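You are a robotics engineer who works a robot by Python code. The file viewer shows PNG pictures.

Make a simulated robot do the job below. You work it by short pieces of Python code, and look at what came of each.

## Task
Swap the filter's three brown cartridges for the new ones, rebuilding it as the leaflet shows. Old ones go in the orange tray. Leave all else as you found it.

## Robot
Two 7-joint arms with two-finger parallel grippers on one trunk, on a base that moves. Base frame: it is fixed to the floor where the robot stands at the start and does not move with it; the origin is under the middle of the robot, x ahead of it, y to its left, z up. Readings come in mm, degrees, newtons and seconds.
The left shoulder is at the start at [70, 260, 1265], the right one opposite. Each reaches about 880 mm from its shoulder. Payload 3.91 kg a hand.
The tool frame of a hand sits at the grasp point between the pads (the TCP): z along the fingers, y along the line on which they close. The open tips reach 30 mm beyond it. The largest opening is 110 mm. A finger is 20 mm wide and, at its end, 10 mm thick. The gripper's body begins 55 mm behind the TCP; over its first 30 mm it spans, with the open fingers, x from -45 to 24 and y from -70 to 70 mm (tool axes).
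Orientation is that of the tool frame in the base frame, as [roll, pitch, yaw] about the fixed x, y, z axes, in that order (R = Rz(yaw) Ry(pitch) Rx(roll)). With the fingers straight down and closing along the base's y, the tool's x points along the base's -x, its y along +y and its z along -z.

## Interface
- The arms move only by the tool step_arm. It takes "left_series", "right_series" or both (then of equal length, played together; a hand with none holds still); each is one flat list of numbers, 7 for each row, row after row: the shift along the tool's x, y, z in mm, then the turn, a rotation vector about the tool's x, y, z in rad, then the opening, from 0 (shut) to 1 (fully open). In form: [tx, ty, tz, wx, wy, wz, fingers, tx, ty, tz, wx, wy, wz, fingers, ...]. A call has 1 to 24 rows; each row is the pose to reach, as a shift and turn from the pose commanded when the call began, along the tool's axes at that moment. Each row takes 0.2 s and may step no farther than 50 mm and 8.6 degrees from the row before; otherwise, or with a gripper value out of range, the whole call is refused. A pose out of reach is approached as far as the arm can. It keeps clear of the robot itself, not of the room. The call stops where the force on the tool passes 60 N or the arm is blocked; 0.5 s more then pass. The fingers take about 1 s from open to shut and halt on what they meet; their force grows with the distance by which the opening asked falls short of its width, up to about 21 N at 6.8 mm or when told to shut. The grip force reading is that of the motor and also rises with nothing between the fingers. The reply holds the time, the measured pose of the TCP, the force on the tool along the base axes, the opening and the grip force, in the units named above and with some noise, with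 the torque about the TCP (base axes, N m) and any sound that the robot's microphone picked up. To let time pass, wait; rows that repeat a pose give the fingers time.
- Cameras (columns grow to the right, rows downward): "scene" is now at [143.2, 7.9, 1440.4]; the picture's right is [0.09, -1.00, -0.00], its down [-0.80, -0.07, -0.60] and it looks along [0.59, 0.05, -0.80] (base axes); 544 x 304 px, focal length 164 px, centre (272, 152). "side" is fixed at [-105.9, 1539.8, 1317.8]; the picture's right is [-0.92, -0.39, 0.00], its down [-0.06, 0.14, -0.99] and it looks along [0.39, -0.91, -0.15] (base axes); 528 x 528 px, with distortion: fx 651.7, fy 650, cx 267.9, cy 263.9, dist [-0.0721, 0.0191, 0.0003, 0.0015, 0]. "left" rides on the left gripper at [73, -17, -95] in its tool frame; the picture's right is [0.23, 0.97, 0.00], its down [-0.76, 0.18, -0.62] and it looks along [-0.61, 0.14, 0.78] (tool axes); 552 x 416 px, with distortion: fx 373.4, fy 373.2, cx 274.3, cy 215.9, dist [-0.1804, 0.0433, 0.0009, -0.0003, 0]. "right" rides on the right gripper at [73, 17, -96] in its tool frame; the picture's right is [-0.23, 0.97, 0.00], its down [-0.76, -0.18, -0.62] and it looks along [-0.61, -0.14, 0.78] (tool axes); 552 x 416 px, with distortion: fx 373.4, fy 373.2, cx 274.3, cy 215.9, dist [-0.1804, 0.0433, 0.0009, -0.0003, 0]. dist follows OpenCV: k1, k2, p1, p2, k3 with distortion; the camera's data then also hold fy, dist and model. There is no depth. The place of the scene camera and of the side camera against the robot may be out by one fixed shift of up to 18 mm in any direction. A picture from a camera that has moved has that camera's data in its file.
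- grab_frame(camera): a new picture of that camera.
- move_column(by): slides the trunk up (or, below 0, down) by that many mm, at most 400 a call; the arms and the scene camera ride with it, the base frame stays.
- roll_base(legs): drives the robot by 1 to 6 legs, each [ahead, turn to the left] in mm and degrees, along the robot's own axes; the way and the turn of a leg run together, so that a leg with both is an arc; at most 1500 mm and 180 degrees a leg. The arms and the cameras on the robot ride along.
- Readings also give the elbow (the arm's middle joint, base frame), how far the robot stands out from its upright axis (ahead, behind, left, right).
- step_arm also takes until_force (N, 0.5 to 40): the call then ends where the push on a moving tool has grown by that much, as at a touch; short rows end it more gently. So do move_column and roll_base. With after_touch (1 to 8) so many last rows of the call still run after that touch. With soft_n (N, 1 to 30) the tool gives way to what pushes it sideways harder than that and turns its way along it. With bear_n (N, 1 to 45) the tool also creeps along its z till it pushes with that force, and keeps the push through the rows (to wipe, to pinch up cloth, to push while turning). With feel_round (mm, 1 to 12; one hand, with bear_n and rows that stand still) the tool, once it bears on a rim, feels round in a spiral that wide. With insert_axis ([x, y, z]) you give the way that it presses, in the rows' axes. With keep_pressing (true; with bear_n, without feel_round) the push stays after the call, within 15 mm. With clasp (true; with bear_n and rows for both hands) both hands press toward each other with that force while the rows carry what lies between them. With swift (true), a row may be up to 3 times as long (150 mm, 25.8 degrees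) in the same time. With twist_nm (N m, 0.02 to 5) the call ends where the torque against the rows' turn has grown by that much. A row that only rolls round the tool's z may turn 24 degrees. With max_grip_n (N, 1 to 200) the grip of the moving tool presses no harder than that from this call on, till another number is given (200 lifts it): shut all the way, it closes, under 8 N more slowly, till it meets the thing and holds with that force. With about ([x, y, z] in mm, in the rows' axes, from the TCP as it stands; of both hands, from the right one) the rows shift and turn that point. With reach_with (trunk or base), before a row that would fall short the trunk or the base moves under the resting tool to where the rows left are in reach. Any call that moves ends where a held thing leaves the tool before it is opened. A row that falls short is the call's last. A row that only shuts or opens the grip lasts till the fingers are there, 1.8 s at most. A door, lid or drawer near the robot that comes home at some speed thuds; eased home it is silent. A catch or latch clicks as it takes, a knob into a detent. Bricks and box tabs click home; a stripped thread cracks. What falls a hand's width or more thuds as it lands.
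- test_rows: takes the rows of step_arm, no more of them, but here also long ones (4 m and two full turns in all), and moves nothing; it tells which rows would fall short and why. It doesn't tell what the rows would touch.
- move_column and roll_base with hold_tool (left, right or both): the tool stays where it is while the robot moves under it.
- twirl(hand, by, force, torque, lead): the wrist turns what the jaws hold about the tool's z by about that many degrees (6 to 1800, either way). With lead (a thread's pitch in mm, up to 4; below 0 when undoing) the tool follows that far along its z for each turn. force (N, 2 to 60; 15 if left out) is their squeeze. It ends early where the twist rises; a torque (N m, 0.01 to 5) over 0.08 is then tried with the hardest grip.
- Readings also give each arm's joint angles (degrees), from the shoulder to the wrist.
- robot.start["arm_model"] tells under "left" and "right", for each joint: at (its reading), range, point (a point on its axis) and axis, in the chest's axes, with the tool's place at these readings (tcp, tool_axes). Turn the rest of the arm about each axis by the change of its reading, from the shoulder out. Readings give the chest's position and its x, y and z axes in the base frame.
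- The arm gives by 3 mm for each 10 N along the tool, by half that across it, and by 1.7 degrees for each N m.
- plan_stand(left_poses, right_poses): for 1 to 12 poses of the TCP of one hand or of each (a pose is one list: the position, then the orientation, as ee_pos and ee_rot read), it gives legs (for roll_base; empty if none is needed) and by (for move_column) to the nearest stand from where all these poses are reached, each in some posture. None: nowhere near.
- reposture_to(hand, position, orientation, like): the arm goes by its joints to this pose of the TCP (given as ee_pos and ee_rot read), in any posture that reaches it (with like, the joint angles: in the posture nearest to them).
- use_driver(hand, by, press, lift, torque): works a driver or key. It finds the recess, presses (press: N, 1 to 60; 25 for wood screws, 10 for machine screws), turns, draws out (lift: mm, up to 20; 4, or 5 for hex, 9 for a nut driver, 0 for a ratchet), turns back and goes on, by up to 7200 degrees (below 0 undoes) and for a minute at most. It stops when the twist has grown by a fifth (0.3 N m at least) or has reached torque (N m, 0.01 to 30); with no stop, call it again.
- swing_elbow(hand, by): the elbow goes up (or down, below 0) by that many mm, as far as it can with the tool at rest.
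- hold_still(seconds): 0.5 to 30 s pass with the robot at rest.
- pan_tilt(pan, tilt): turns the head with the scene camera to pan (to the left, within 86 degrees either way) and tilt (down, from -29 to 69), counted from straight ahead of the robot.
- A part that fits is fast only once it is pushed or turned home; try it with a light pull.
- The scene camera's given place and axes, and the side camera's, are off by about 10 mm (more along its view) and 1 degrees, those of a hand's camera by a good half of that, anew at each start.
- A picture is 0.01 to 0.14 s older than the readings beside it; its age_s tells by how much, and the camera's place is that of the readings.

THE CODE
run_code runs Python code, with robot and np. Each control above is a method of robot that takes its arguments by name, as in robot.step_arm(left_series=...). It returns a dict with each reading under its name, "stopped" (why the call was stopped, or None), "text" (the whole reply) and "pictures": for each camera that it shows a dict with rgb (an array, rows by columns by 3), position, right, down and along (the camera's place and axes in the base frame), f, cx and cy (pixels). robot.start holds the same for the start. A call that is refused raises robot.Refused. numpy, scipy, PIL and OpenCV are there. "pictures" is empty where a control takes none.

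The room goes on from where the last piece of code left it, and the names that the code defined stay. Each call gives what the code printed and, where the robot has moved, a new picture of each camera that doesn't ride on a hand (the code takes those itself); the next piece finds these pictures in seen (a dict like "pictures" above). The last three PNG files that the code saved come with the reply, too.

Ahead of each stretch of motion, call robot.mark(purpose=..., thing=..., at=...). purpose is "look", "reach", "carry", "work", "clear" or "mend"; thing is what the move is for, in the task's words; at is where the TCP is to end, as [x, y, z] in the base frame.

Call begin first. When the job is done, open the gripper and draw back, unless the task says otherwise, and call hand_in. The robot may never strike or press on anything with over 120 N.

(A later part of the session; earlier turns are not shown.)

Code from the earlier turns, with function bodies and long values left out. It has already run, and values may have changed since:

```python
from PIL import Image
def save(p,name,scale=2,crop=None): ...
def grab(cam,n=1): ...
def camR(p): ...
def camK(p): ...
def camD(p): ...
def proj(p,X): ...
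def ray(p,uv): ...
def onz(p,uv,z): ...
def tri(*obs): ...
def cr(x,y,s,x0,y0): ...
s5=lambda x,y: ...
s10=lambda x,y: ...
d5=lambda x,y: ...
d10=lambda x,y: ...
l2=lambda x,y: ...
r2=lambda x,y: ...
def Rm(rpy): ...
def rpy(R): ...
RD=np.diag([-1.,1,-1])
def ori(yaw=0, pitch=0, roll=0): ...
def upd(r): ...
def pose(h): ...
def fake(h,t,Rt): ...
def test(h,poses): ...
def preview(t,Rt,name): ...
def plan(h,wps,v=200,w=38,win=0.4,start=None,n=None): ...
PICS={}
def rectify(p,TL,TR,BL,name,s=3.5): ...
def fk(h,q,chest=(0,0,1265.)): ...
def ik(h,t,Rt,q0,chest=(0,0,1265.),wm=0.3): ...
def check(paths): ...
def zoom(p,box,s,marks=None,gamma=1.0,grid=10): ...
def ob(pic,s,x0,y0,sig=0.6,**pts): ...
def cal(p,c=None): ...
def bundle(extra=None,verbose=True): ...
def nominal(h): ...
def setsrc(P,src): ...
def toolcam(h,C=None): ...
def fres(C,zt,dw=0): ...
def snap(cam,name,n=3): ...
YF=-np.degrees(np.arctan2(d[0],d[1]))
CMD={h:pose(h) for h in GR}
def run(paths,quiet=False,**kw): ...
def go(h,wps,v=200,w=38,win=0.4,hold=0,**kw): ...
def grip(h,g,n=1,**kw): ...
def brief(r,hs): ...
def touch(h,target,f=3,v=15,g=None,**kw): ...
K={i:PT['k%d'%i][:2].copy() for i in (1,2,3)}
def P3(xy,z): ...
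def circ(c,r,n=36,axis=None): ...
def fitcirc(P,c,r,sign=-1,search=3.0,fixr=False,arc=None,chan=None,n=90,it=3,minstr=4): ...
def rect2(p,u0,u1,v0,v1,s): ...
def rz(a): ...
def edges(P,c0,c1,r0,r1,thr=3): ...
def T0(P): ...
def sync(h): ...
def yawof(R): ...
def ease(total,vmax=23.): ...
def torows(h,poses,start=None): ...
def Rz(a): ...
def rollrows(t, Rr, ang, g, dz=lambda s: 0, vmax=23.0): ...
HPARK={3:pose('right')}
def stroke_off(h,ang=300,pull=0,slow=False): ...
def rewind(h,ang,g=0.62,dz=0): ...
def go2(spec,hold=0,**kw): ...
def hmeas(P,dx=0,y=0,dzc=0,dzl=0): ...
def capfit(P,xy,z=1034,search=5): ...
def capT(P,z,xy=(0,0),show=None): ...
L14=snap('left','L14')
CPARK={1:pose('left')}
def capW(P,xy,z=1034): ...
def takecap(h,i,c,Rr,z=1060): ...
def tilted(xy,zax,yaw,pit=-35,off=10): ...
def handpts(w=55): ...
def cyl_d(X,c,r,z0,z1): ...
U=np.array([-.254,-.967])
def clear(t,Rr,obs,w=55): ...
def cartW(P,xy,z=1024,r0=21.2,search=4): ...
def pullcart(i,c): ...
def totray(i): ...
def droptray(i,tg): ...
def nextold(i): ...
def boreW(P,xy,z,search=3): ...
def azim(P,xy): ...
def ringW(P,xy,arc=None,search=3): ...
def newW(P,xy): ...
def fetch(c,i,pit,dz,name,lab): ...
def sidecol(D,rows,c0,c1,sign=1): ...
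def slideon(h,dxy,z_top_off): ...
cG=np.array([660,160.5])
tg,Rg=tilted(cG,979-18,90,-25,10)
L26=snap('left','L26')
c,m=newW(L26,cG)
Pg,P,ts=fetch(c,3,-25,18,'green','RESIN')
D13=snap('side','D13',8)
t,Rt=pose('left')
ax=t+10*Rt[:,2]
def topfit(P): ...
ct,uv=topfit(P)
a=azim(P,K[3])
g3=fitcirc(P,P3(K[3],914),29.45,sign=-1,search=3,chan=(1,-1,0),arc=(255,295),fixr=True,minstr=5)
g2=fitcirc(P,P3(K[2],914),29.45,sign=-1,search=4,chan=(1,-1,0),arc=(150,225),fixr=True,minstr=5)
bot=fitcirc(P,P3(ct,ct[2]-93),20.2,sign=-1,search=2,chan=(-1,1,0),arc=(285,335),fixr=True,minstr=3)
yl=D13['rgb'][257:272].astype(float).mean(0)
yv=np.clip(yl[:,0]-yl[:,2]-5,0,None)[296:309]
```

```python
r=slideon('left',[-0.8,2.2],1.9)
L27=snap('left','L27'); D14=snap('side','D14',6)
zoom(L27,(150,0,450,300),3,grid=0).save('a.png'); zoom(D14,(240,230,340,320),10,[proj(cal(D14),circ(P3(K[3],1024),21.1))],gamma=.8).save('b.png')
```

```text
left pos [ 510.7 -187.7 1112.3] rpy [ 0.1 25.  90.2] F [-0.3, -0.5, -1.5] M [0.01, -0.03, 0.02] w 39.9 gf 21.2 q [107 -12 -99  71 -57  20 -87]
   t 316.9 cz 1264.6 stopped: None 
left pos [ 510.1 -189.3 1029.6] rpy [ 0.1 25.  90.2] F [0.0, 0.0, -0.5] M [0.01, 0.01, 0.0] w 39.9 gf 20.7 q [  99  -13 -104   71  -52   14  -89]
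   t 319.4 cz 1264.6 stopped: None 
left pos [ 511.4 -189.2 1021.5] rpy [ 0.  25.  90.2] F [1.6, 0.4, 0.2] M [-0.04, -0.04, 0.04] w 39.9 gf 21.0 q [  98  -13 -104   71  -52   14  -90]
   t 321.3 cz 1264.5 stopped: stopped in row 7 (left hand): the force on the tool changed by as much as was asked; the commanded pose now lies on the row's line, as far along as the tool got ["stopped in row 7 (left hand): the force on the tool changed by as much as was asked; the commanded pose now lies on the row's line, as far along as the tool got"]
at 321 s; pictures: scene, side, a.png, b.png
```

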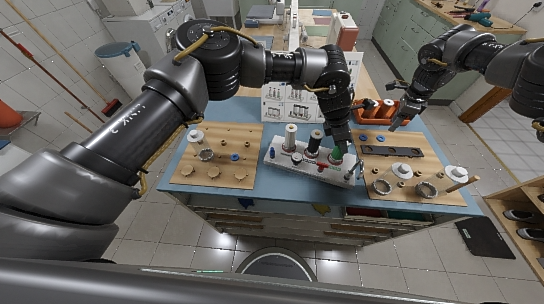

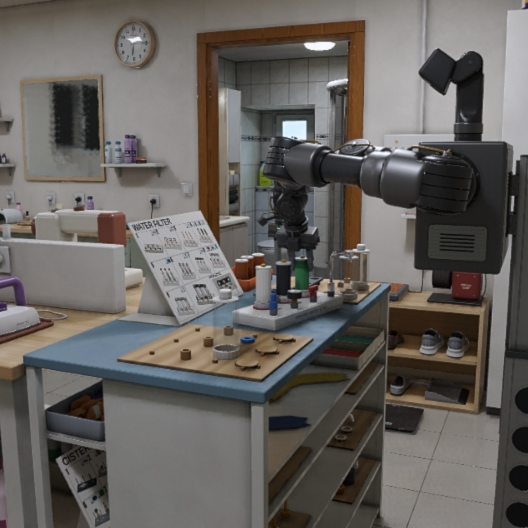

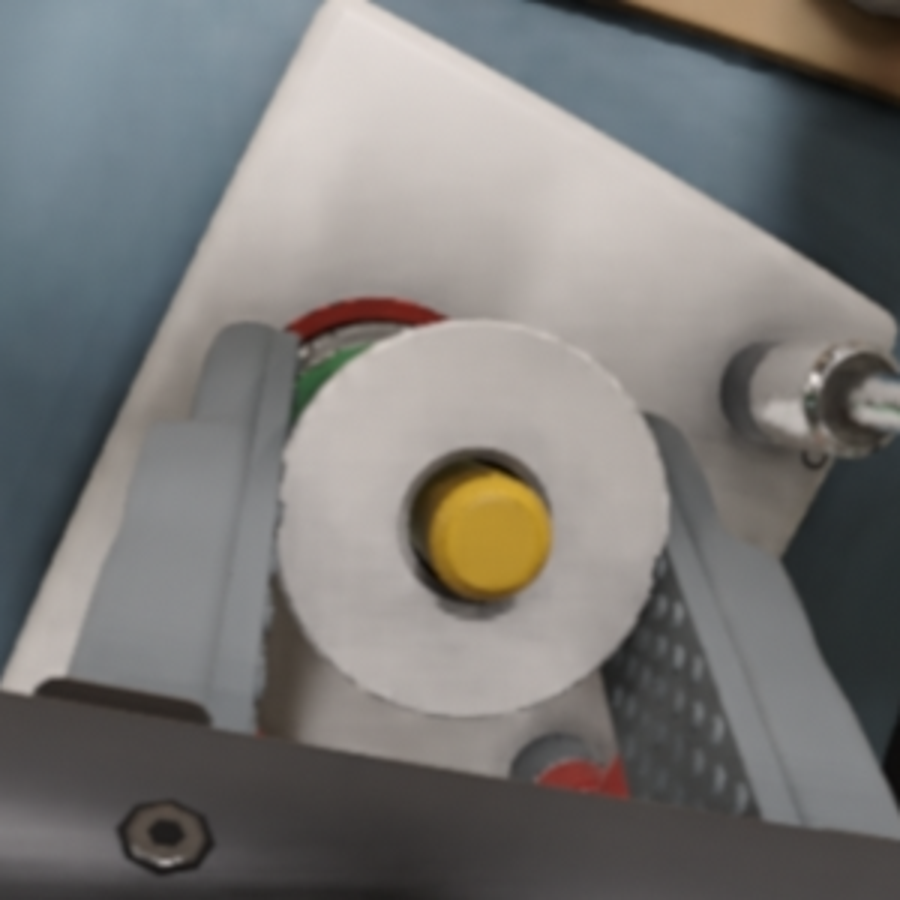

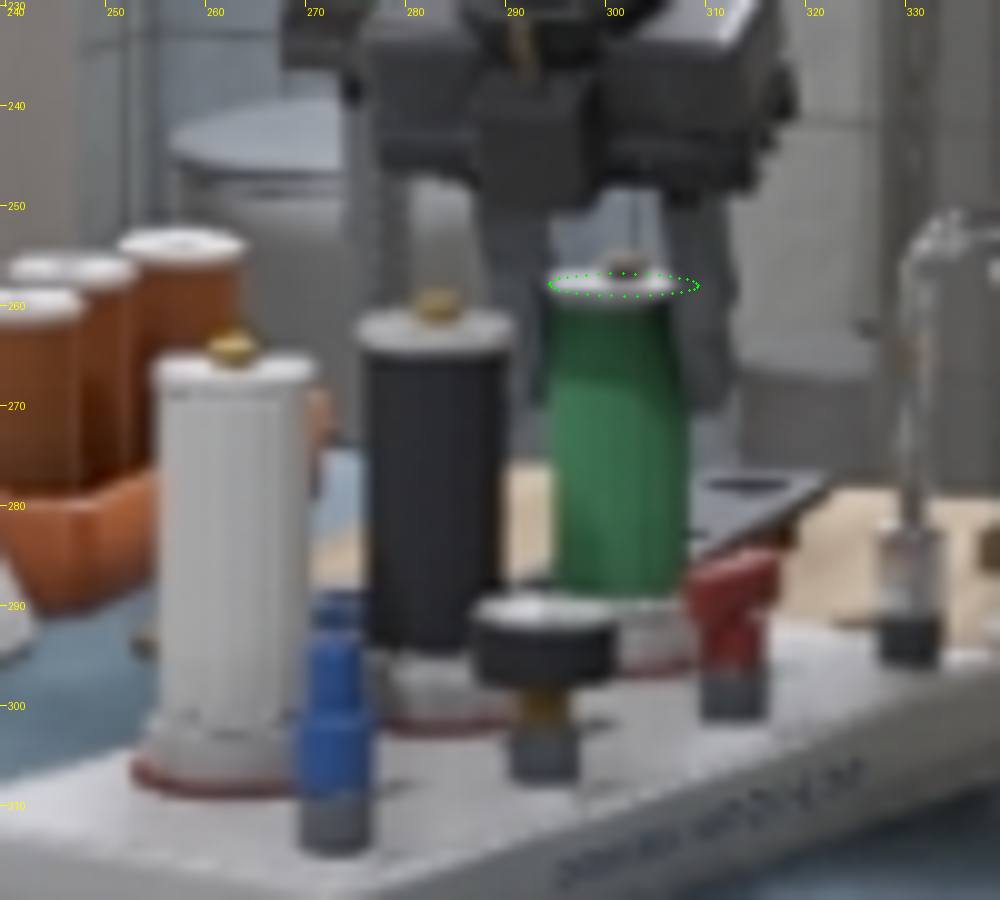

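```python
for i in (3,2,1):
    for n in('oh','ol'):
        Pq=PICS[n+str(i)]; t_,Rt_=Pq['tool']; ax=t_+14*Rt_[:,2]; f=fitcirc(Pq,ax+[0,0,14],21.1,sign=0,search=2,chan=(0,.3,.7),n=160); print(n,i,round(f[1],2),end='; ')
print()
robot.mark(purpose='clear',thing='new green cartridge',at=P3(K[3],1095).tolist())
r=grip('left',0.5,quiet=True); L28=snap('left','L28')
cp=CPARK[1][0]
robot.mark(purpose='reach',thing='blue cap on the left board',at=cp.tolist())
t,Rr=CMD['left']
r=go('left',[(t+[0,0,75],None,0.5,150),([508,90,1100],ori(90,-8),0.45),(P3(cp,1020),ori(89.5),0.42),(P3(cp,955),None,0.42,150)],v=220,hold=1)
L29=snap('left','L29')
def capB(P,xy,z=893):
    a=azim(P,xy)
    o=fitcirc(P,P3(xy,z),17.0,sign=-1,search=4,chan=(-1,0,1),arc=(a-85,a+85),fixr=True)
    o2=fitcirc(P,P3(o[0],z-10),16.6,sign=-1,search=2,chan=(-1,0,1),arc=(a+120,a+240),fixr=True)
    print('cap far',o[0].round(2),o[2],'near',o2[0].round(2),o2[2]); return (o[0]+o2[0])[:2]/2,[o[3],o2[3]]
c,m=capB(L29,cp); zoom(L29,(0,0,552,416),2,m,grid=0).save('a.png')
def capH(P,z):
    Q=T0(P); s=1 if P['cam']=='right' else -1
    o=fitcirc(Q,[1,0,z],17.0,sign=-1,search=3,chan=(-1,0,1),arc=(-13*s-60,-13*s+60),fixr=True)
    o2=fitcirc(Q,P3(o[0],z-10),16.6,sign=-1,search=2,chan=(-1,0,1),arc=(180-13*s-50,180-13*s+50),fixr=True)
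    print('cap in T0: far',o[0].round(2),o[2],'near',o2[0].round(2),o2[2]); return (o[0]+o2[0])[:2]/2
for n in ('L14','L15','L16'): capH(PICS[n],-26.5)
```

```text
oh 3 21.42; ol 3 21.34; oh 2 21.44; ol 2 21.36; oh 1 21.7; ol 1 21.65; 
left pos [506.1 206.2 956.2] rpy [ 0.1  0.  89.4] F [-0.3, 0.1, 0.5] M [0.01, -0.01, -0.02] w 46.8 gf 0.1 q [ 100   26 -117  105  -66    4 -104]
   t 326.2 cz 1263.3 stopped: None 
cap far [504.6 205.  893. ] 90 near [504.6 204.7 883. ] 90
cap in T0: far [  0.4   0.8 -26.5] 87 near [  0.    0.8 -36.5] 90
cap in T0: far [  0.1   0.6 -26.5] 90 near [ -0.1   0.8 -36.5] 90
cap in T0: far [  0.2   0.8 -26.5] 90 near [ -0.    1.1 -36.5] 90
at 326 s; pictures: scene, side, a.png
```

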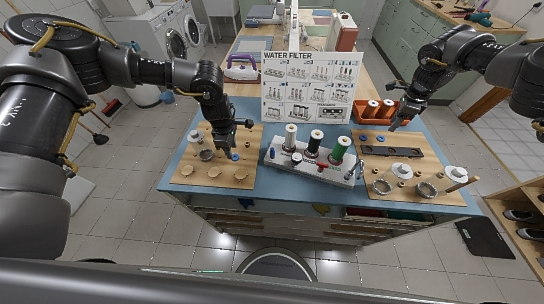

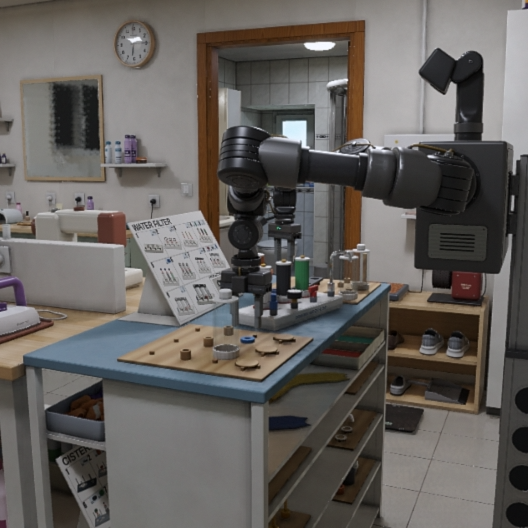

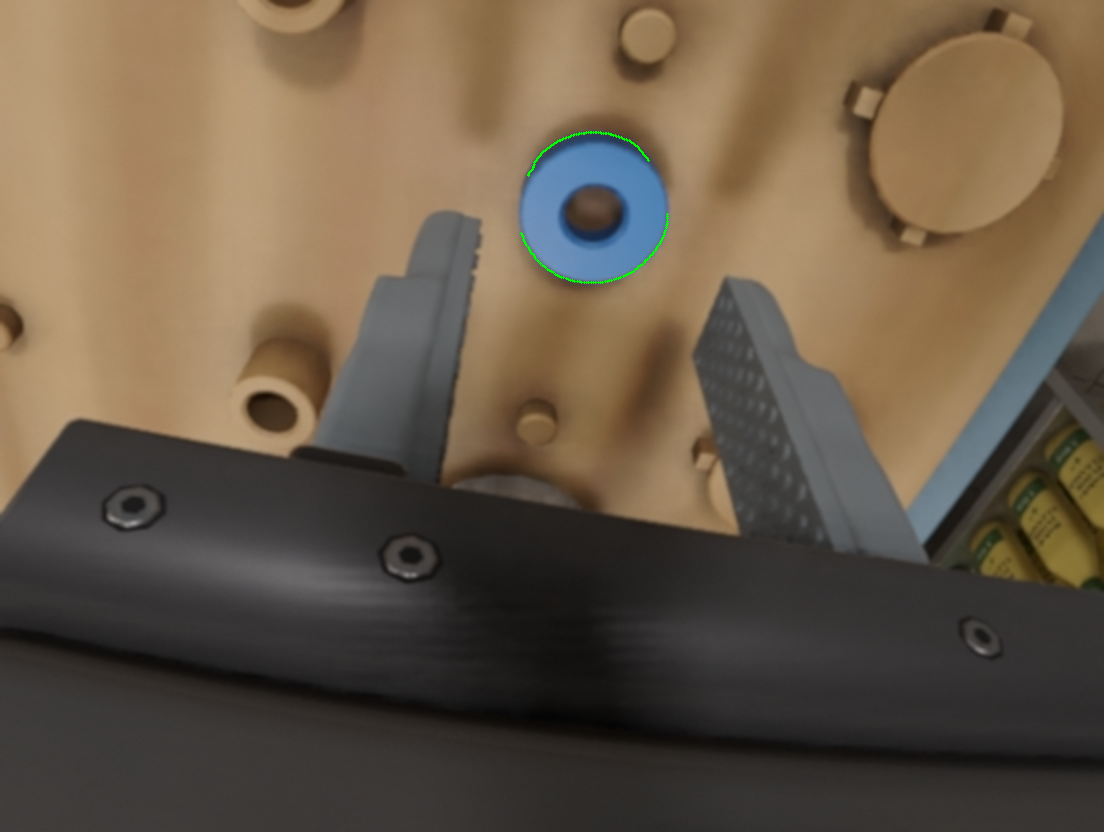

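```python
YOFF={'left':0.8,'right':-0.6}
def pickcap(h,c,Rr,z=920):
    sync(h); tg=P3(c,z)-Rr[:,1]*YOFF[h]
    r=go(h,[(tg,Rr,0.41)],v=90,hold=1); r=grip(h,0,2); P=snap(h,'tmp'); capH(P,-26.5); return r[h+'_grip_width']
def capalign(h,i):
    P=snap(h,'cal%d'%i); t,Rt=P['tool']; hc=capH(P,-26.5); cap=t+Rt@RD.T@np.array([hc[0],hc[1],-36.5])
    a=azim(P,K[i]); g=ringW(P,K[i],arc=(a+85,a+275))
    rim=fitcirc(P,P3(g[0],1021),21.1,sign=0,search=1.6,arc=(a+130,a+230),fixr=True,minstr=5); print('rim',rim[0].round(2),rim[2],'cap',cap.round(2),'shift',(g[0]-cap)[:2].round(2))
    return P,(g[0]-cap)[:2],[g[3],rim[3],proj(cal(P),circ(P3(g[0],1031),5))]
w=pickcap('left',c,ori(89.5)); assert 30<w<35
robot.mark(purpose='carry',thing='blue cap onto the SEDIMENT rod',at=P3(K[1],1060).tolist())
t,Rr=CMD['left']
r=go('left',[(t+[0,0,80],None,0,160),([520,130,1095],ori(84),0),(P3(K[1]+[-3,22],1098),ori(YF+90),0),(P3(K[1],1080),None,0,100)],v=220,hold=1)
P,d,m=capalign('left',1); zoom(P,(190,0,400,220),5,m,grid=0).save('a.png')
```

```text
left pos [505.3 204.5 918.6] rpy [-0.2 -0.1 89.4] F [-0.6, 0.2, 0.0] M [0.02, -0.01, -0.01] w 45.8 gf 0.2 q [  97   25 -119  103  -63    0 -105]
   t 327.7 cz 1263.7 stopped: None 
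left pos [505.4 204.3 919.1] rpy [-0.2 -0.1 89.4] F [0.6, 0.9, 1.4] M [-0.01, 0.0, 0.0] w 31.5 gf 20.9 q [  97   25 -119  103  -63    0 -105]
   t 328.4 cz 1263.7 stopped: None 
cap in T0: far [  0.7   0.6 -26.5] 90 near [  0.6   0.8 -36.5] 90
left pos [ 558.   -14.  1079.9] rpy [-0.  -0.1 75.5] F [0.4, -0.2, -0.3] M [0.0, -0.03, -0.02] w 31.5 gf 21.3 q [ 113   -8 -116   73  -68   30 -113]
   t 331.3 cz 1262.8 stopped: None 
cap in T0: far [  0.7   0.5 -26.5] 89 near [  0.7   0.8 -36.5] 90
ring [556.6 -12.4 914. ] 118
rim [ 556.6  -12.2 1021. ] 70 cap [ 557.6  -13.1 1043.4] shift [-0.9  0.7]
at 331 s; pictures: scene, side, a.png
```

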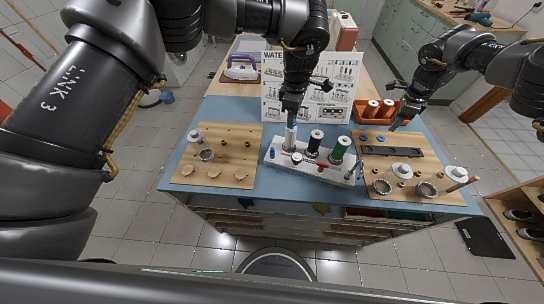

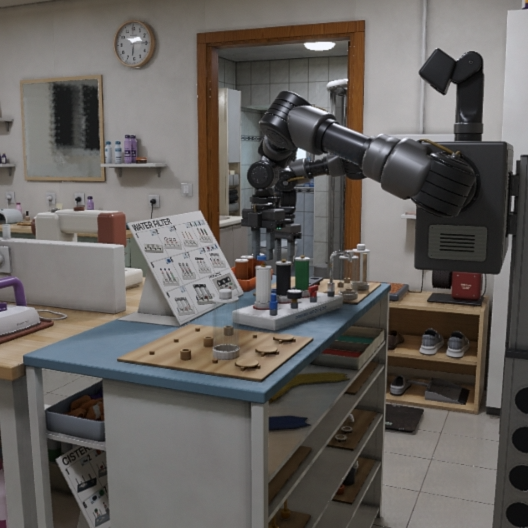

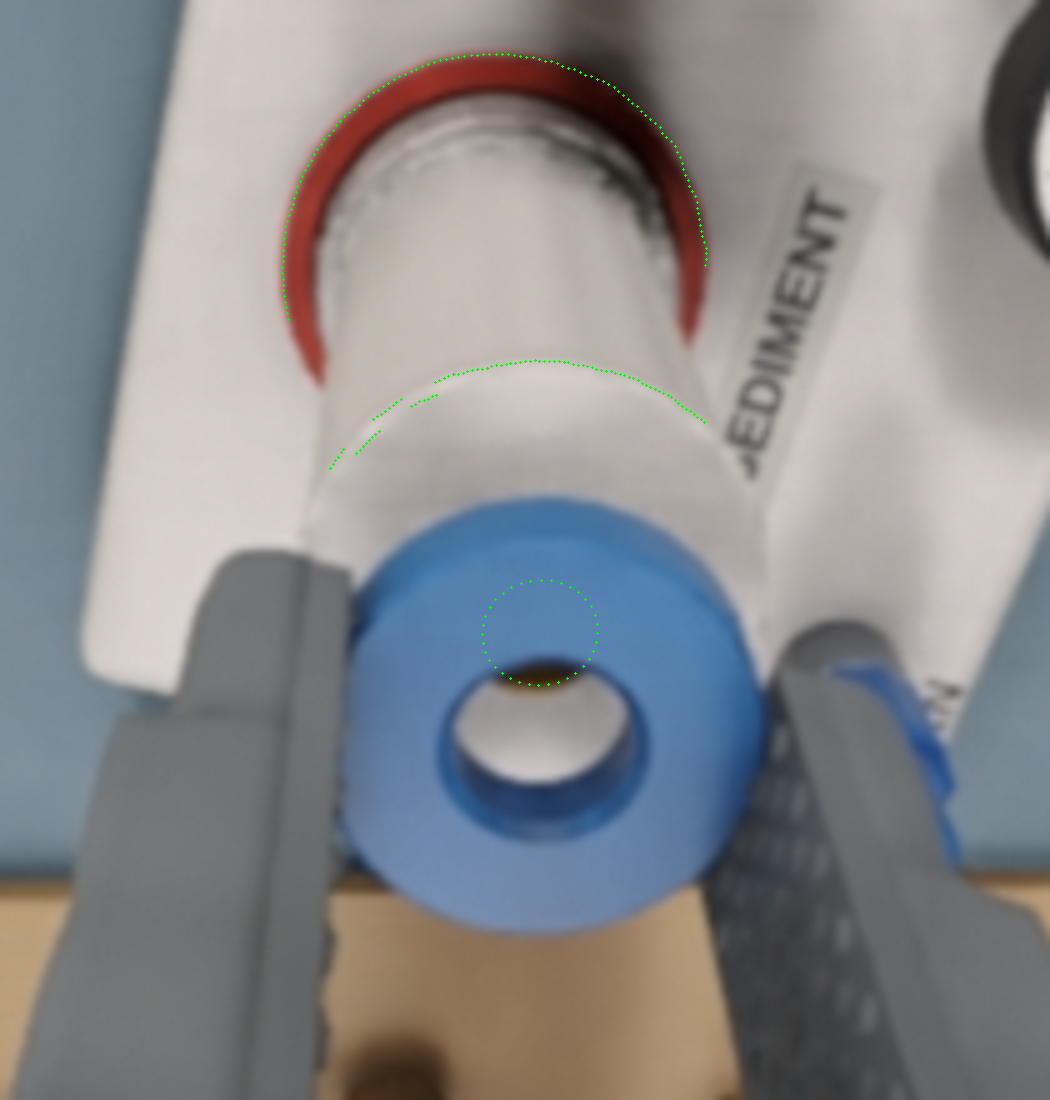

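```python
def putcap(h,i,d):
    sync(h); t,Rr=CMD[h]; c=t[:2]+d; z1=1062.5; n=int(np.ceil((t[2]-z1)/3.5))
    r=run({h:[(P3(c,t[2]+(z1-t[2])*(k+1)/n),Rr,0) for k in range(n)]},until_force=3.5)
    if r['stopped'] and pose(h)[0][2]>1064: return False
    r=touch(h,P3(CMD[h][0],1048),11,10); return True
ok=putcap('left',1,d); L30=snap('left','L30')
Image.fromarray(np.hstack([np.array(zoom(p,(190,0,400,220),3.6,grid=0)) for p in (L14,L30)])).save('a.png')
```

```text
left pos [ 558.5  -13.9 1063.1] rpy [-0.  -0.1 75.5] F [-1.2, 0.6, 0.1] M [0.0, -0.01, -0.01] w 31.5 gf 20.9 q [ 111   -8 -117   74  -67   28 -112]
   t 332.9 cz 1262.8 stopped: None 
left pos [ 556.9  -13.3 1060.9] rpy [-0.  -0.1 75.5] F [-0.3, 0.7, 0.2] M [-0.03, -0.02, -0.02] w 31.5 gf 21.0 q [ 111   -8 -117   74  -67   28 -112]
   t 334.5 cz 1262.6 stopped: stopped in row 6 (left hand): the force on the tool changed by as much as was asked; the commanded pose now lies on the row's line, as far along as the tool got ["stopped in row 6 (left hand): the force on the tool changed by as much as was asked; the commanded pose now lies on the row's line, as far along as the tool got"]
at 334 s; pictures: scene, side, a.png
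```

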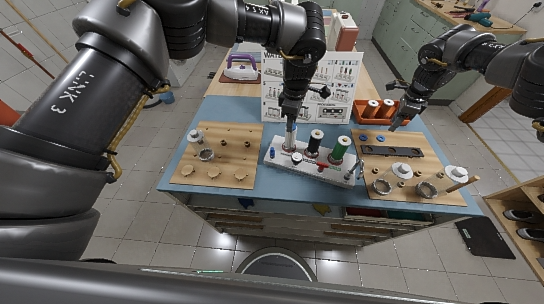

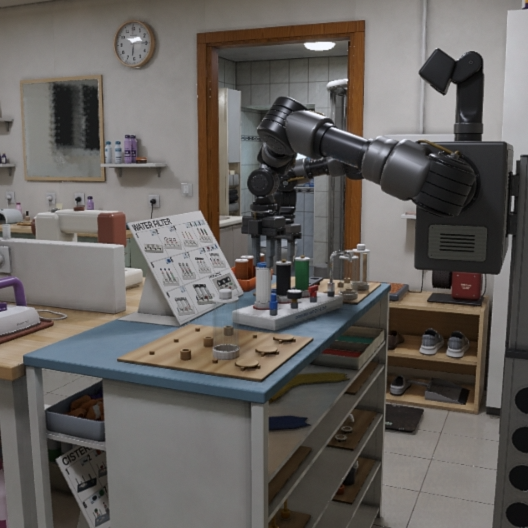

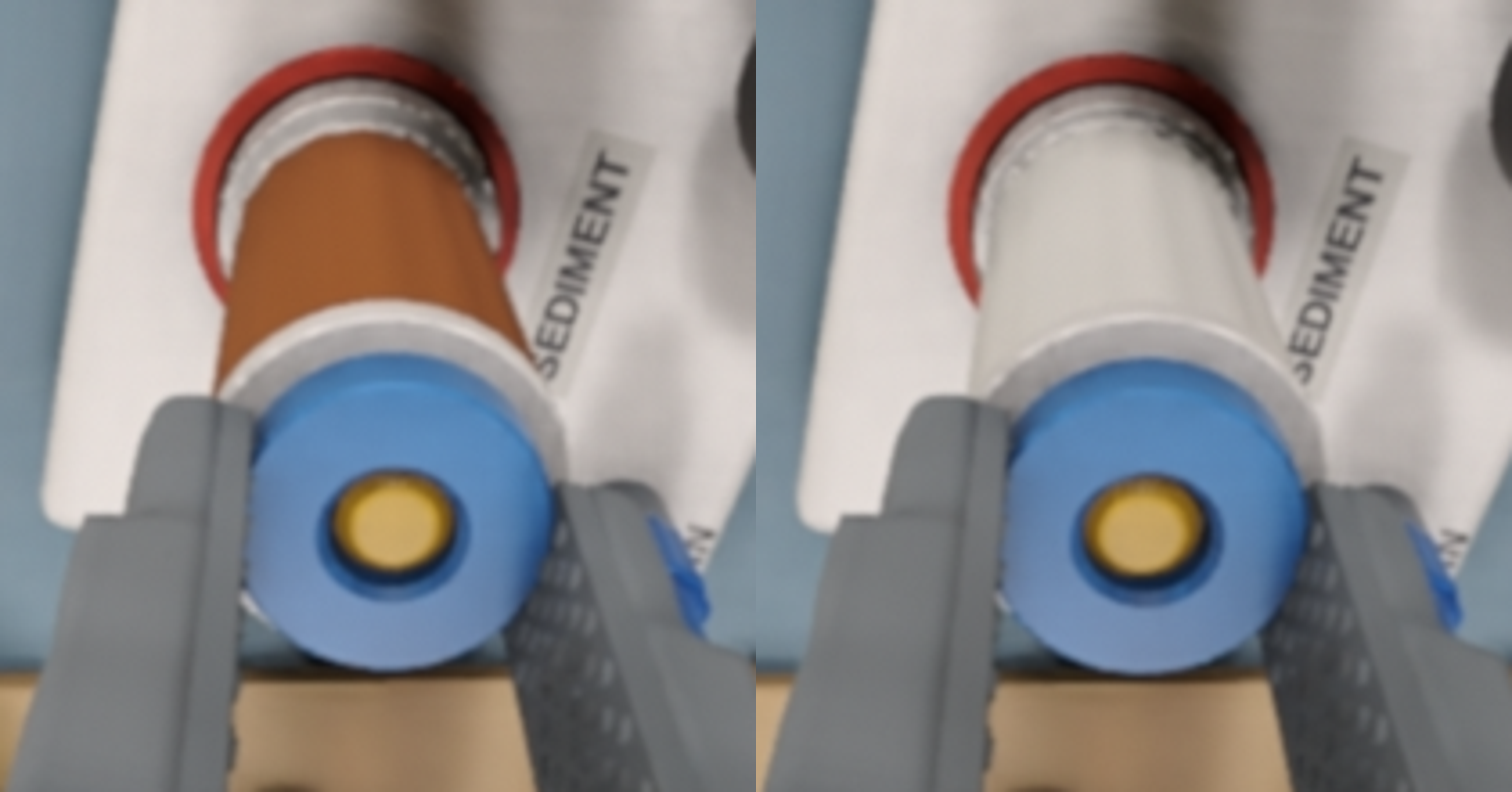

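```python
robot.mark(purpose='clear',thing='blue cap at SEDIMENT',at=P3(HPARK[1][0],1095).tolist())
r=grip('left',0.42,quiet=True); L31=snap('left','L31')
t,Rr=CMD['left']; hp=HPARK[1][0]
r=go('left',[(t+[0,0,35],None,0.42,120),([530,150,1120],ori(180),0.6),(P3(hp+[3,-25,0],1110),ori(285),0.7),(P3(hp,1090),ori(300),0.7)],v=200,w=85,swift=True)
robot.mark(purpose='reach',thing='blue cap on the right board',at=CPARK[2][0].tolist())
R40=snap('right','R40'); c,m=capB(R40,CPARK[2][0]); zoom(R40,(0,0,552,416),2,m,grid=0).save('a.png'); print(pose('right')[0])
```

```text
left pos [ 506.8  317.3 1088.4] rpy [ -0.2  -0.2 -59.9] F [0.4, 0.1, 0.8] M [-0.03, 0.03, -0.02] w 76.9 gf 0.1 q [ 121   40 -122  108  -72   19   94]
   t 338.8 cz 1262.6 stopped: None 
cap far [ 654.9 -420.3  893. ] 90 near [ 654.3 -420.7  883. ] 54
[ 654.5 -421.1 1000.5]
at 339 s; pictures: scene, side, a.png
```

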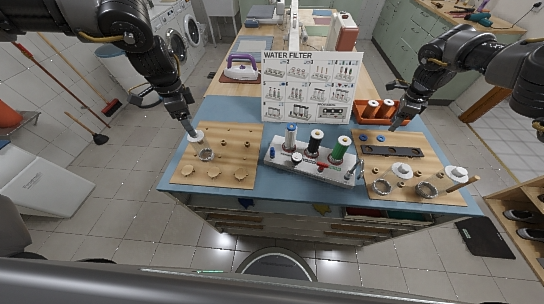

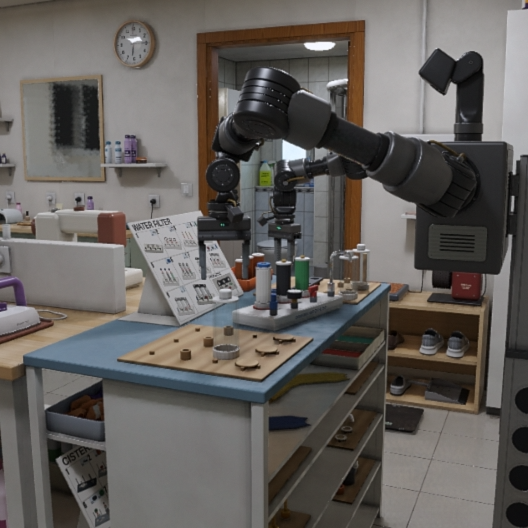

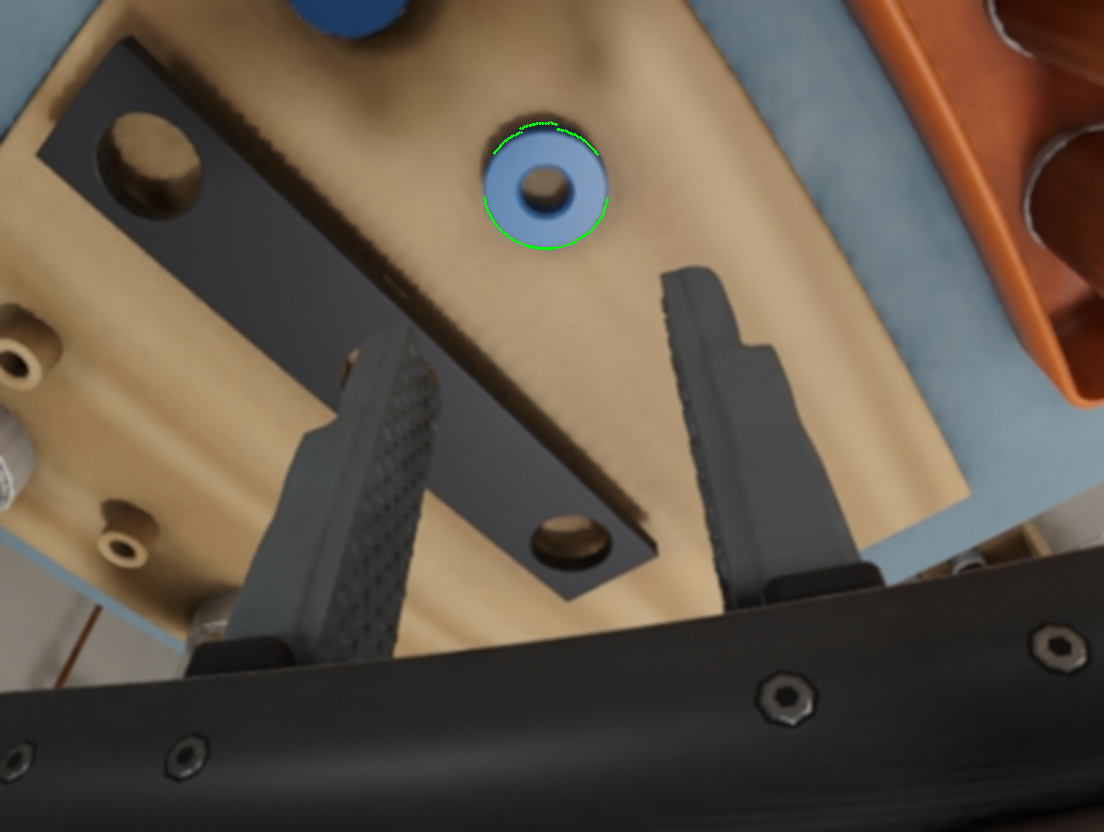

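```python
w=pickcap('right',np.array([654.9,-420.3]),ori(-115),920.5); assert 30<w<35
robot.mark(purpose='carry',thing='blue cap onto the CARBON rod',at=P3(K[2],1060).tolist())
t,Rr=CMD['right']
r=go('right',[(t+[0,0,60],None,0,160),([625,-270,1092],ori(-110),0),(P3(K[2]+[10,-20],1098),ori(YF-90),0),(P3(K[2],1080),None,0,100)],v=220,hold=1)
P,d,m=capalign('right',2); zoom(P,(170,0,380,240),4.5,m,grid=0).save('a.png')
```

```text
right pos [ 656.5 -421.5  919.1] rpy [   0.     0.1 -115. ] F [-0.5, -0.3, 0.4] M [-0.01, 0.0, -0.01] w 45.4 gf 0.0 q [  92   26 -127   43  -64   26 -132]
   t 340.6 cz 1262.6 stopped: None 
right pos [ 656.  -421.8  919.6] rpy [   0.     0.1 -115. ] F [-1.2, 0.4, -0.5] M [0.02, 0.03, 0.01] w 31.5 gf 20.7 q [  92   26 -127   44  -64   26 -132]
   t 341.5 cz 1262.6 stopped: None 
cap in T0: far [  1.   -0.6 -26.5] 90 near [  0.9  -0.9 -36.5] 90
right pos [ 532.  -105.4 1080.3] rpy [   0.1   -0.1 -104.6] F [-0.2, 0.1, 0.2] M [0.0, 0.0, 0.0] w 31.5 gf 21.6 q [ 115   11 -116   96  -67   22  -82]
   t 344.8 cz 1263.2 stopped: None 
cap in T0: far [  1.2  -0.4 -26.5] 84 near [  0.9  -1.  -36.5] 90
ring [ 532.6 -107.   914. ] 120
rim [ 533.3 -107.1 1021. ] 89 cap [ 531.1 -106.3 1043.8] shift [ 1.4 -0.6]
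at 345 s; pictures: scene, side, a.png
```

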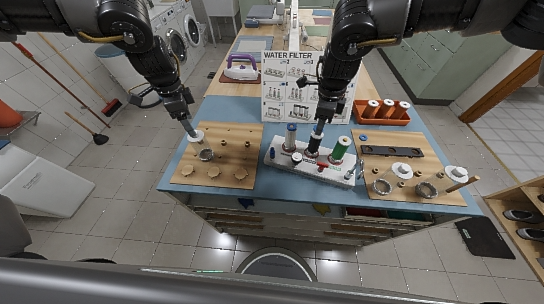

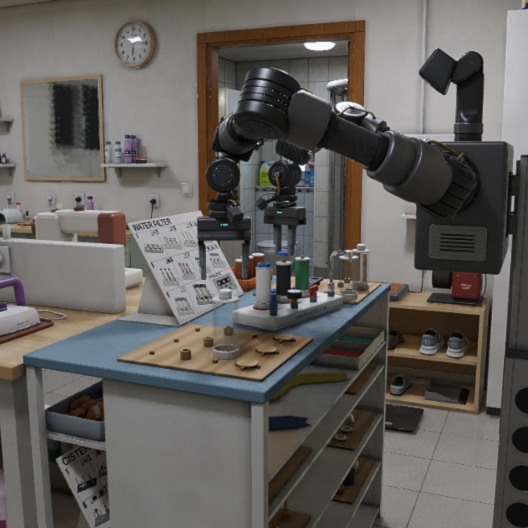

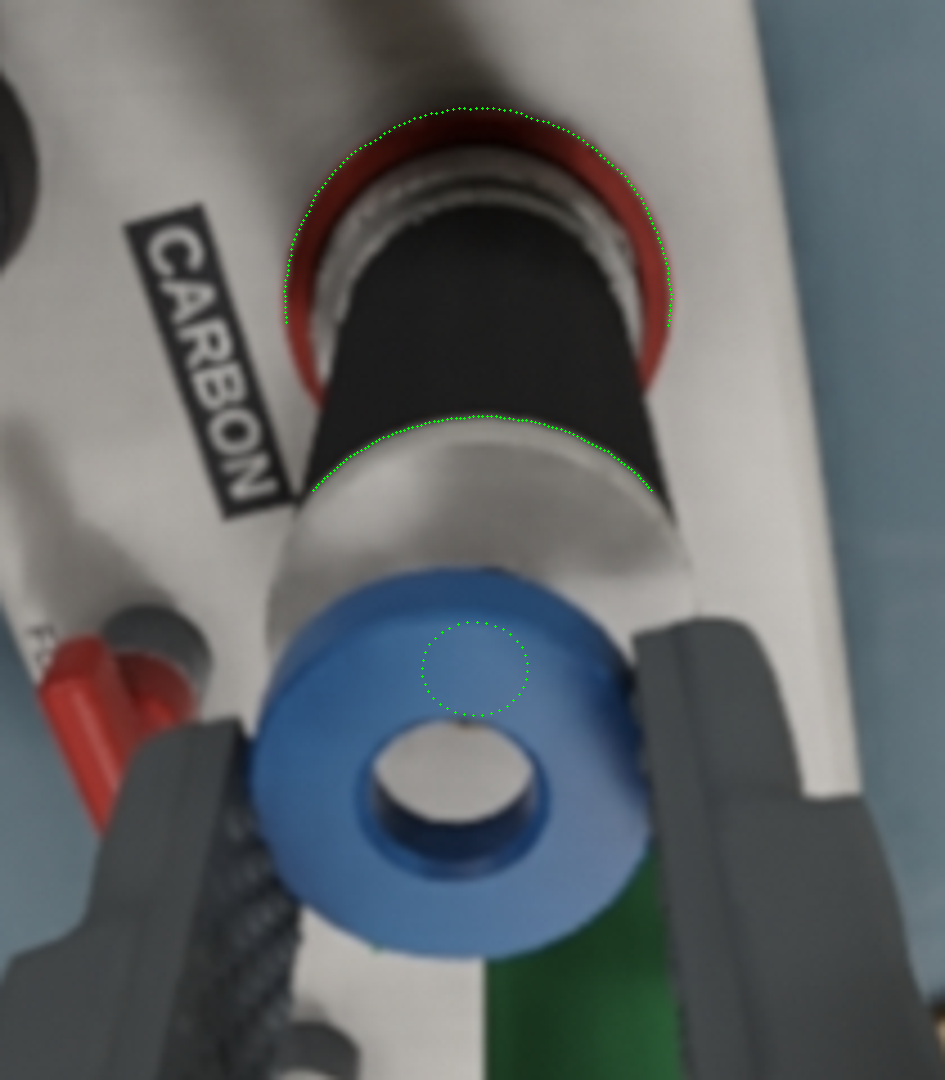

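```python
ok=putcap('right',2,d+[.2,0]); R41=snap('right','R41')
Image.fromarray(np.hstack([np.array(zoom(p,(170,0,380,240),3.4,grid=0)) for p in (PICS['caph2'],R41)])).save('a.png')
if ok and pose('right')[0][2]<1062.5:
    robot.mark(purpose='clear',thing='blue cap at CARBON',at=P3(K[2],1095).tolist())
    r=grip('right',0.42,quiet=True)
    cp=CPARK[3][0]; robot.mark(purpose='reach',thing='blue cap on the right board',at=cp.tolist())
    t,Rr=CMD['right']
    r=go('right',[(t+[0,0,35],None,0.42,120),([620,-255,1085],ori(-110),0.42),(P3(cp,1000),ori(-115),0.42),(P3(cp,958),None,0.42,150)],v=220,hold=1)
    R42=snap('right','R42'); c,m=capB(R42,cp); assert np.linalg.norm(c-cp[:2])<5
    w=pickcap('right',c,ori(-115),920.5); assert 30<w<35
    robot.mark(purpose='carry',thing='blue cap onto the RESIN rod',at=P3(K[3],1060).tolist())
    t,Rr=CMD['right']
    r=go('right',[(t+[0,0,60],None,0,160),([600,-290,1090],ori(-110),0),(P3(K[3]+[15,-16],1098),ori(YF-90),0),(P3(K[3],1080),None,0,100)],v=220,hold=1)
    P,d,m=capalign('right',3); zoom(P,(170,0,380,240),4,m,grid=0).save('b.png')
```

```text
right pos [ 535.  -104.3 1062.2] rpy [   0.    -0.2 -104.6] F [0.2, 0.1, -0.1] M [-0.02, 0.03, 0.03] w 31.5 gf 20.7 q [ 113   11 -116   96  -67   21  -82]
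   t 346.4 cz 1263.1 stopped: None 
right pos [ 534.9 -106.1 1059.6] rpy [   0.1   -0.1 -104.6] F [0.1, -0.2, 0.2] M [-0.01, -0.01, 0.0] w 31.5 gf 21.0 q [ 113   11 -116   96  -66   20  -82]
   t 348.1 cz 1263.0 stopped: stopped in row 6 (right hand): the force on the tool changed by as much as was asked; the commanded pose now lies on the row's line, as far along as the tool got ["stopped in row 6 (right hand): the force on the tool changed by as much as was asked; the commanded pose now lies on the row's line, as far along as the tool got"]
right pos [ 655.5 -344.2  958.1] rpy [  -0.6    0.2 -115. ] F [0.6, -0.1, 1.4] M [0.02, -0.01, 0.0] w 46.7 gf 0.1 q [  99   23 -128   56  -64   26 -118]
   t 351.5 cz 1261.2 stopped: None 
cap far [ 653.5 -346.3  893. ] 90 near [ 653.5 -346.1  883. ] 69
right pos [ 652.8 -346.1  919.5] rpy [   0.2   -0.1 -115.1] F [0.2, -0.2, 0.0] M [0.01, 0.05, 0.02] w 45.6 gf 0.1 q [  93   23 -125   54  -63   21 -120]
   t 352.8 cz 1265.3 stopped: None 
right pos [ 653.3 -346.4  919.9] rpy [   0.2   -0.1 -115.1] F [-0.3, 0.1, 0.0] M [0.0, 0.01, 0.0] w 31.6 gf 20.7 q [  93   23 -125   54  -63   21 -120]
   t 353.7 cz 1265.3 stopped: None 
cap in T0: far [ -0.   -0.7 -26.5] 90 near [  0.   -0.8 -36.5] 90
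right pos [ 508.7 -193.1 1079.4] rpy [   0.3   -0.2 -104.7] F [-0.1, -0.3, -0.6] M [-0.01, -0.01, 0.02] w 31.6 gf 21.1 q [ 116   25 -115  107  -71   18  -85]
   t 356.3 cz 1265.2 stopped: None 
cap in T0: far [  0.1  -0.9 -26.5] 90 near [  0.1  -0.7 -36.5] 90
ring [ 509.4 -195.4  914. ] 120
rim [ 509.9 -195.1 1021. ] 88 cap [ 508.  -193.2 1042.9] shift [ 1.3 -2.3]
at 356 s; pictures: scene, side, a.png, b.png
```

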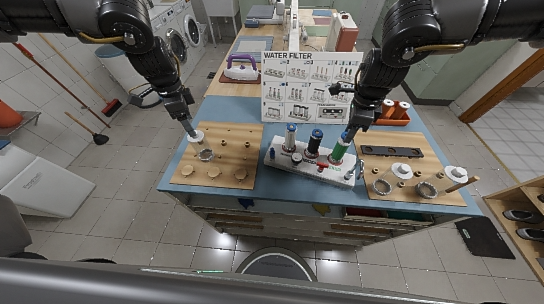

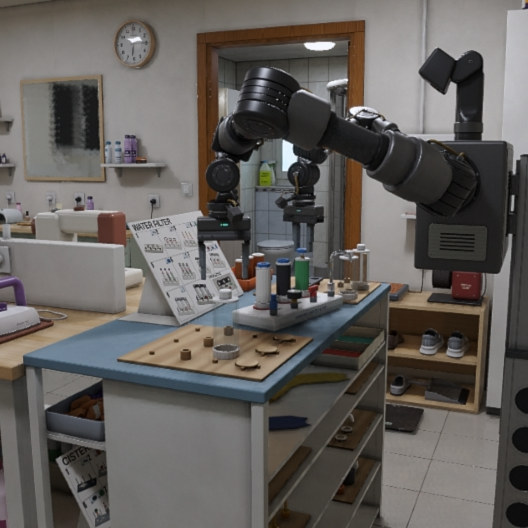

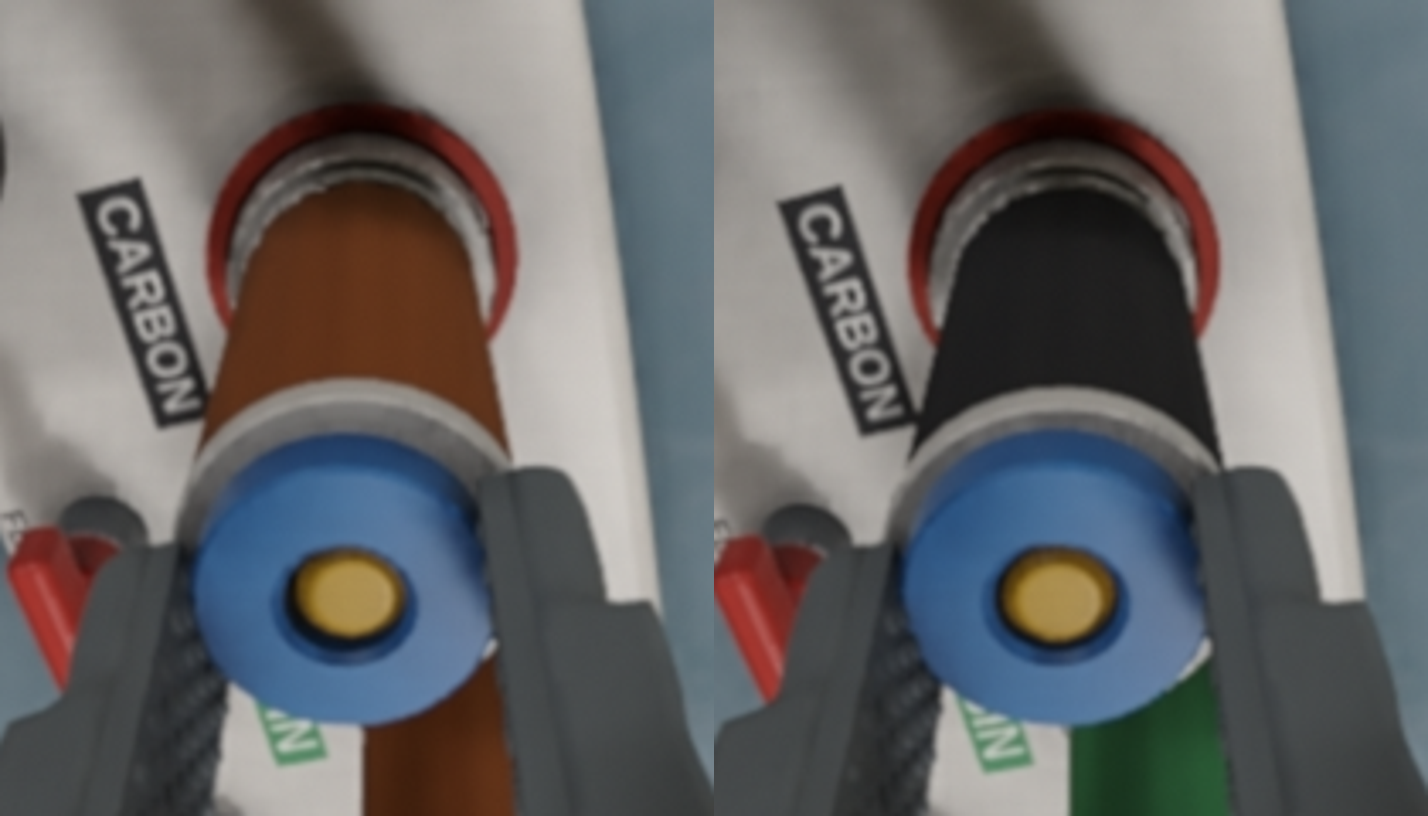

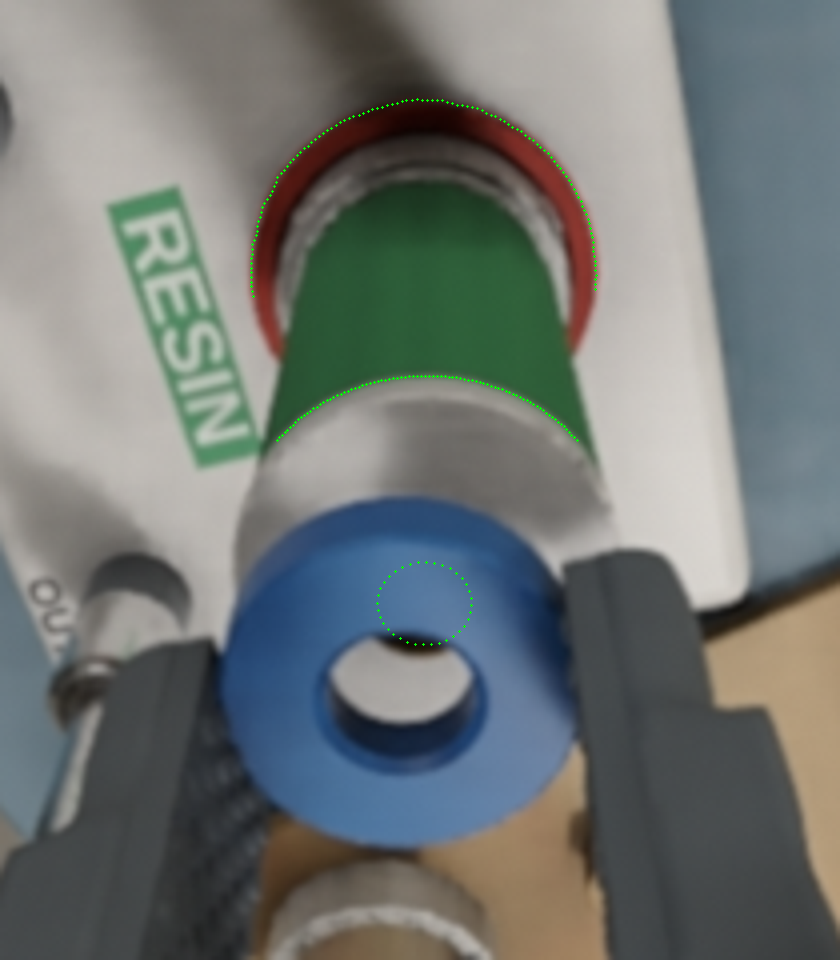

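```python
ok=putcap('right',3,d+[.25,.15]); R43=snap('right','R43')
Image.fromarray(np.hstack([np.array(zoom(p,(170,0,380,240),3.4,grid=0)) for p in (PICS['caph3'],R43)])).save('a.png')
if ok and pose('right')[0][2]<1062.5:
    robot.mark(purpose='clear',thing='blue cap at RESIN',at=P3(K[3],1100).tolist())
    r=grip('right',0.42,quiet=True)
    hp=HPARK[2][0]; robot.mark(purpose='reach',thing='clear housing on the right board',at=hp.tolist())
    t,Rr=CMD['right']
    r=go('right',[(t+[0,0,45],None,0.42,130),(P3(hp+[15,40,0],1110),ori(-108),0.7),(P3(hp,1088),ori(-110),0.7)],v=220,hold=1)
    R44=snap('right','R44'); c,rr,nn,uv=fitcirc(R44,P3(hp,1014),28.7,search=4); print(c,rr,nn); zoom(R44,(0,0,552,416),2,[uv],grid=0).save('b.png')
```

```text
right pos [ 512.6 -195.7 1061.6] rpy [   0.3   -0.2 -104.8] F [-0.5, 0.1, -0.4] M [-0.02, 0.03, 0.02] w 31.6 gf 20.8 q [ 114   25 -115  107  -70   16  -86]
   t 357.7 cz 1265.2 stopped: None 
right pos [ 511.7 -195.2 1060. ] rpy [   0.4    0.1 -104.8] F [-0.7, 0.8, 0.3] M [-0.01, -0.03, -0.01] w 31.6 gf 20.9 q [ 114   25 -115  107  -70   16  -85]
   t 359.3 cz 1265.1 stopped: stopped in row 5 (right hand): the force on the tool changed by as much as was asked; the commanded pose now lies on the row's line, as far along as the tool got ["stopped in row 5 (right hand): the force on the tool changed by as much as was asked; the commanded pose now lies on the row's line, as far along as the tool got"]
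right pos [ 419.4 -501.1 1090.8] rpy [   0.1   -0.2 -109.6] F [-0.1, 0.1, -0.5] M [-0.02, 0.0, -0.01] w 76.9 gf 0.0 q [ 135   67 -133  111  -84   15 -122]
   t 362.9 cz 1265.6 stopped: None 
[ 417.3 -502.4 1014. ] 28.309039832637445 74
at 363 s; pictures: scene, side, a.png, b.png
```

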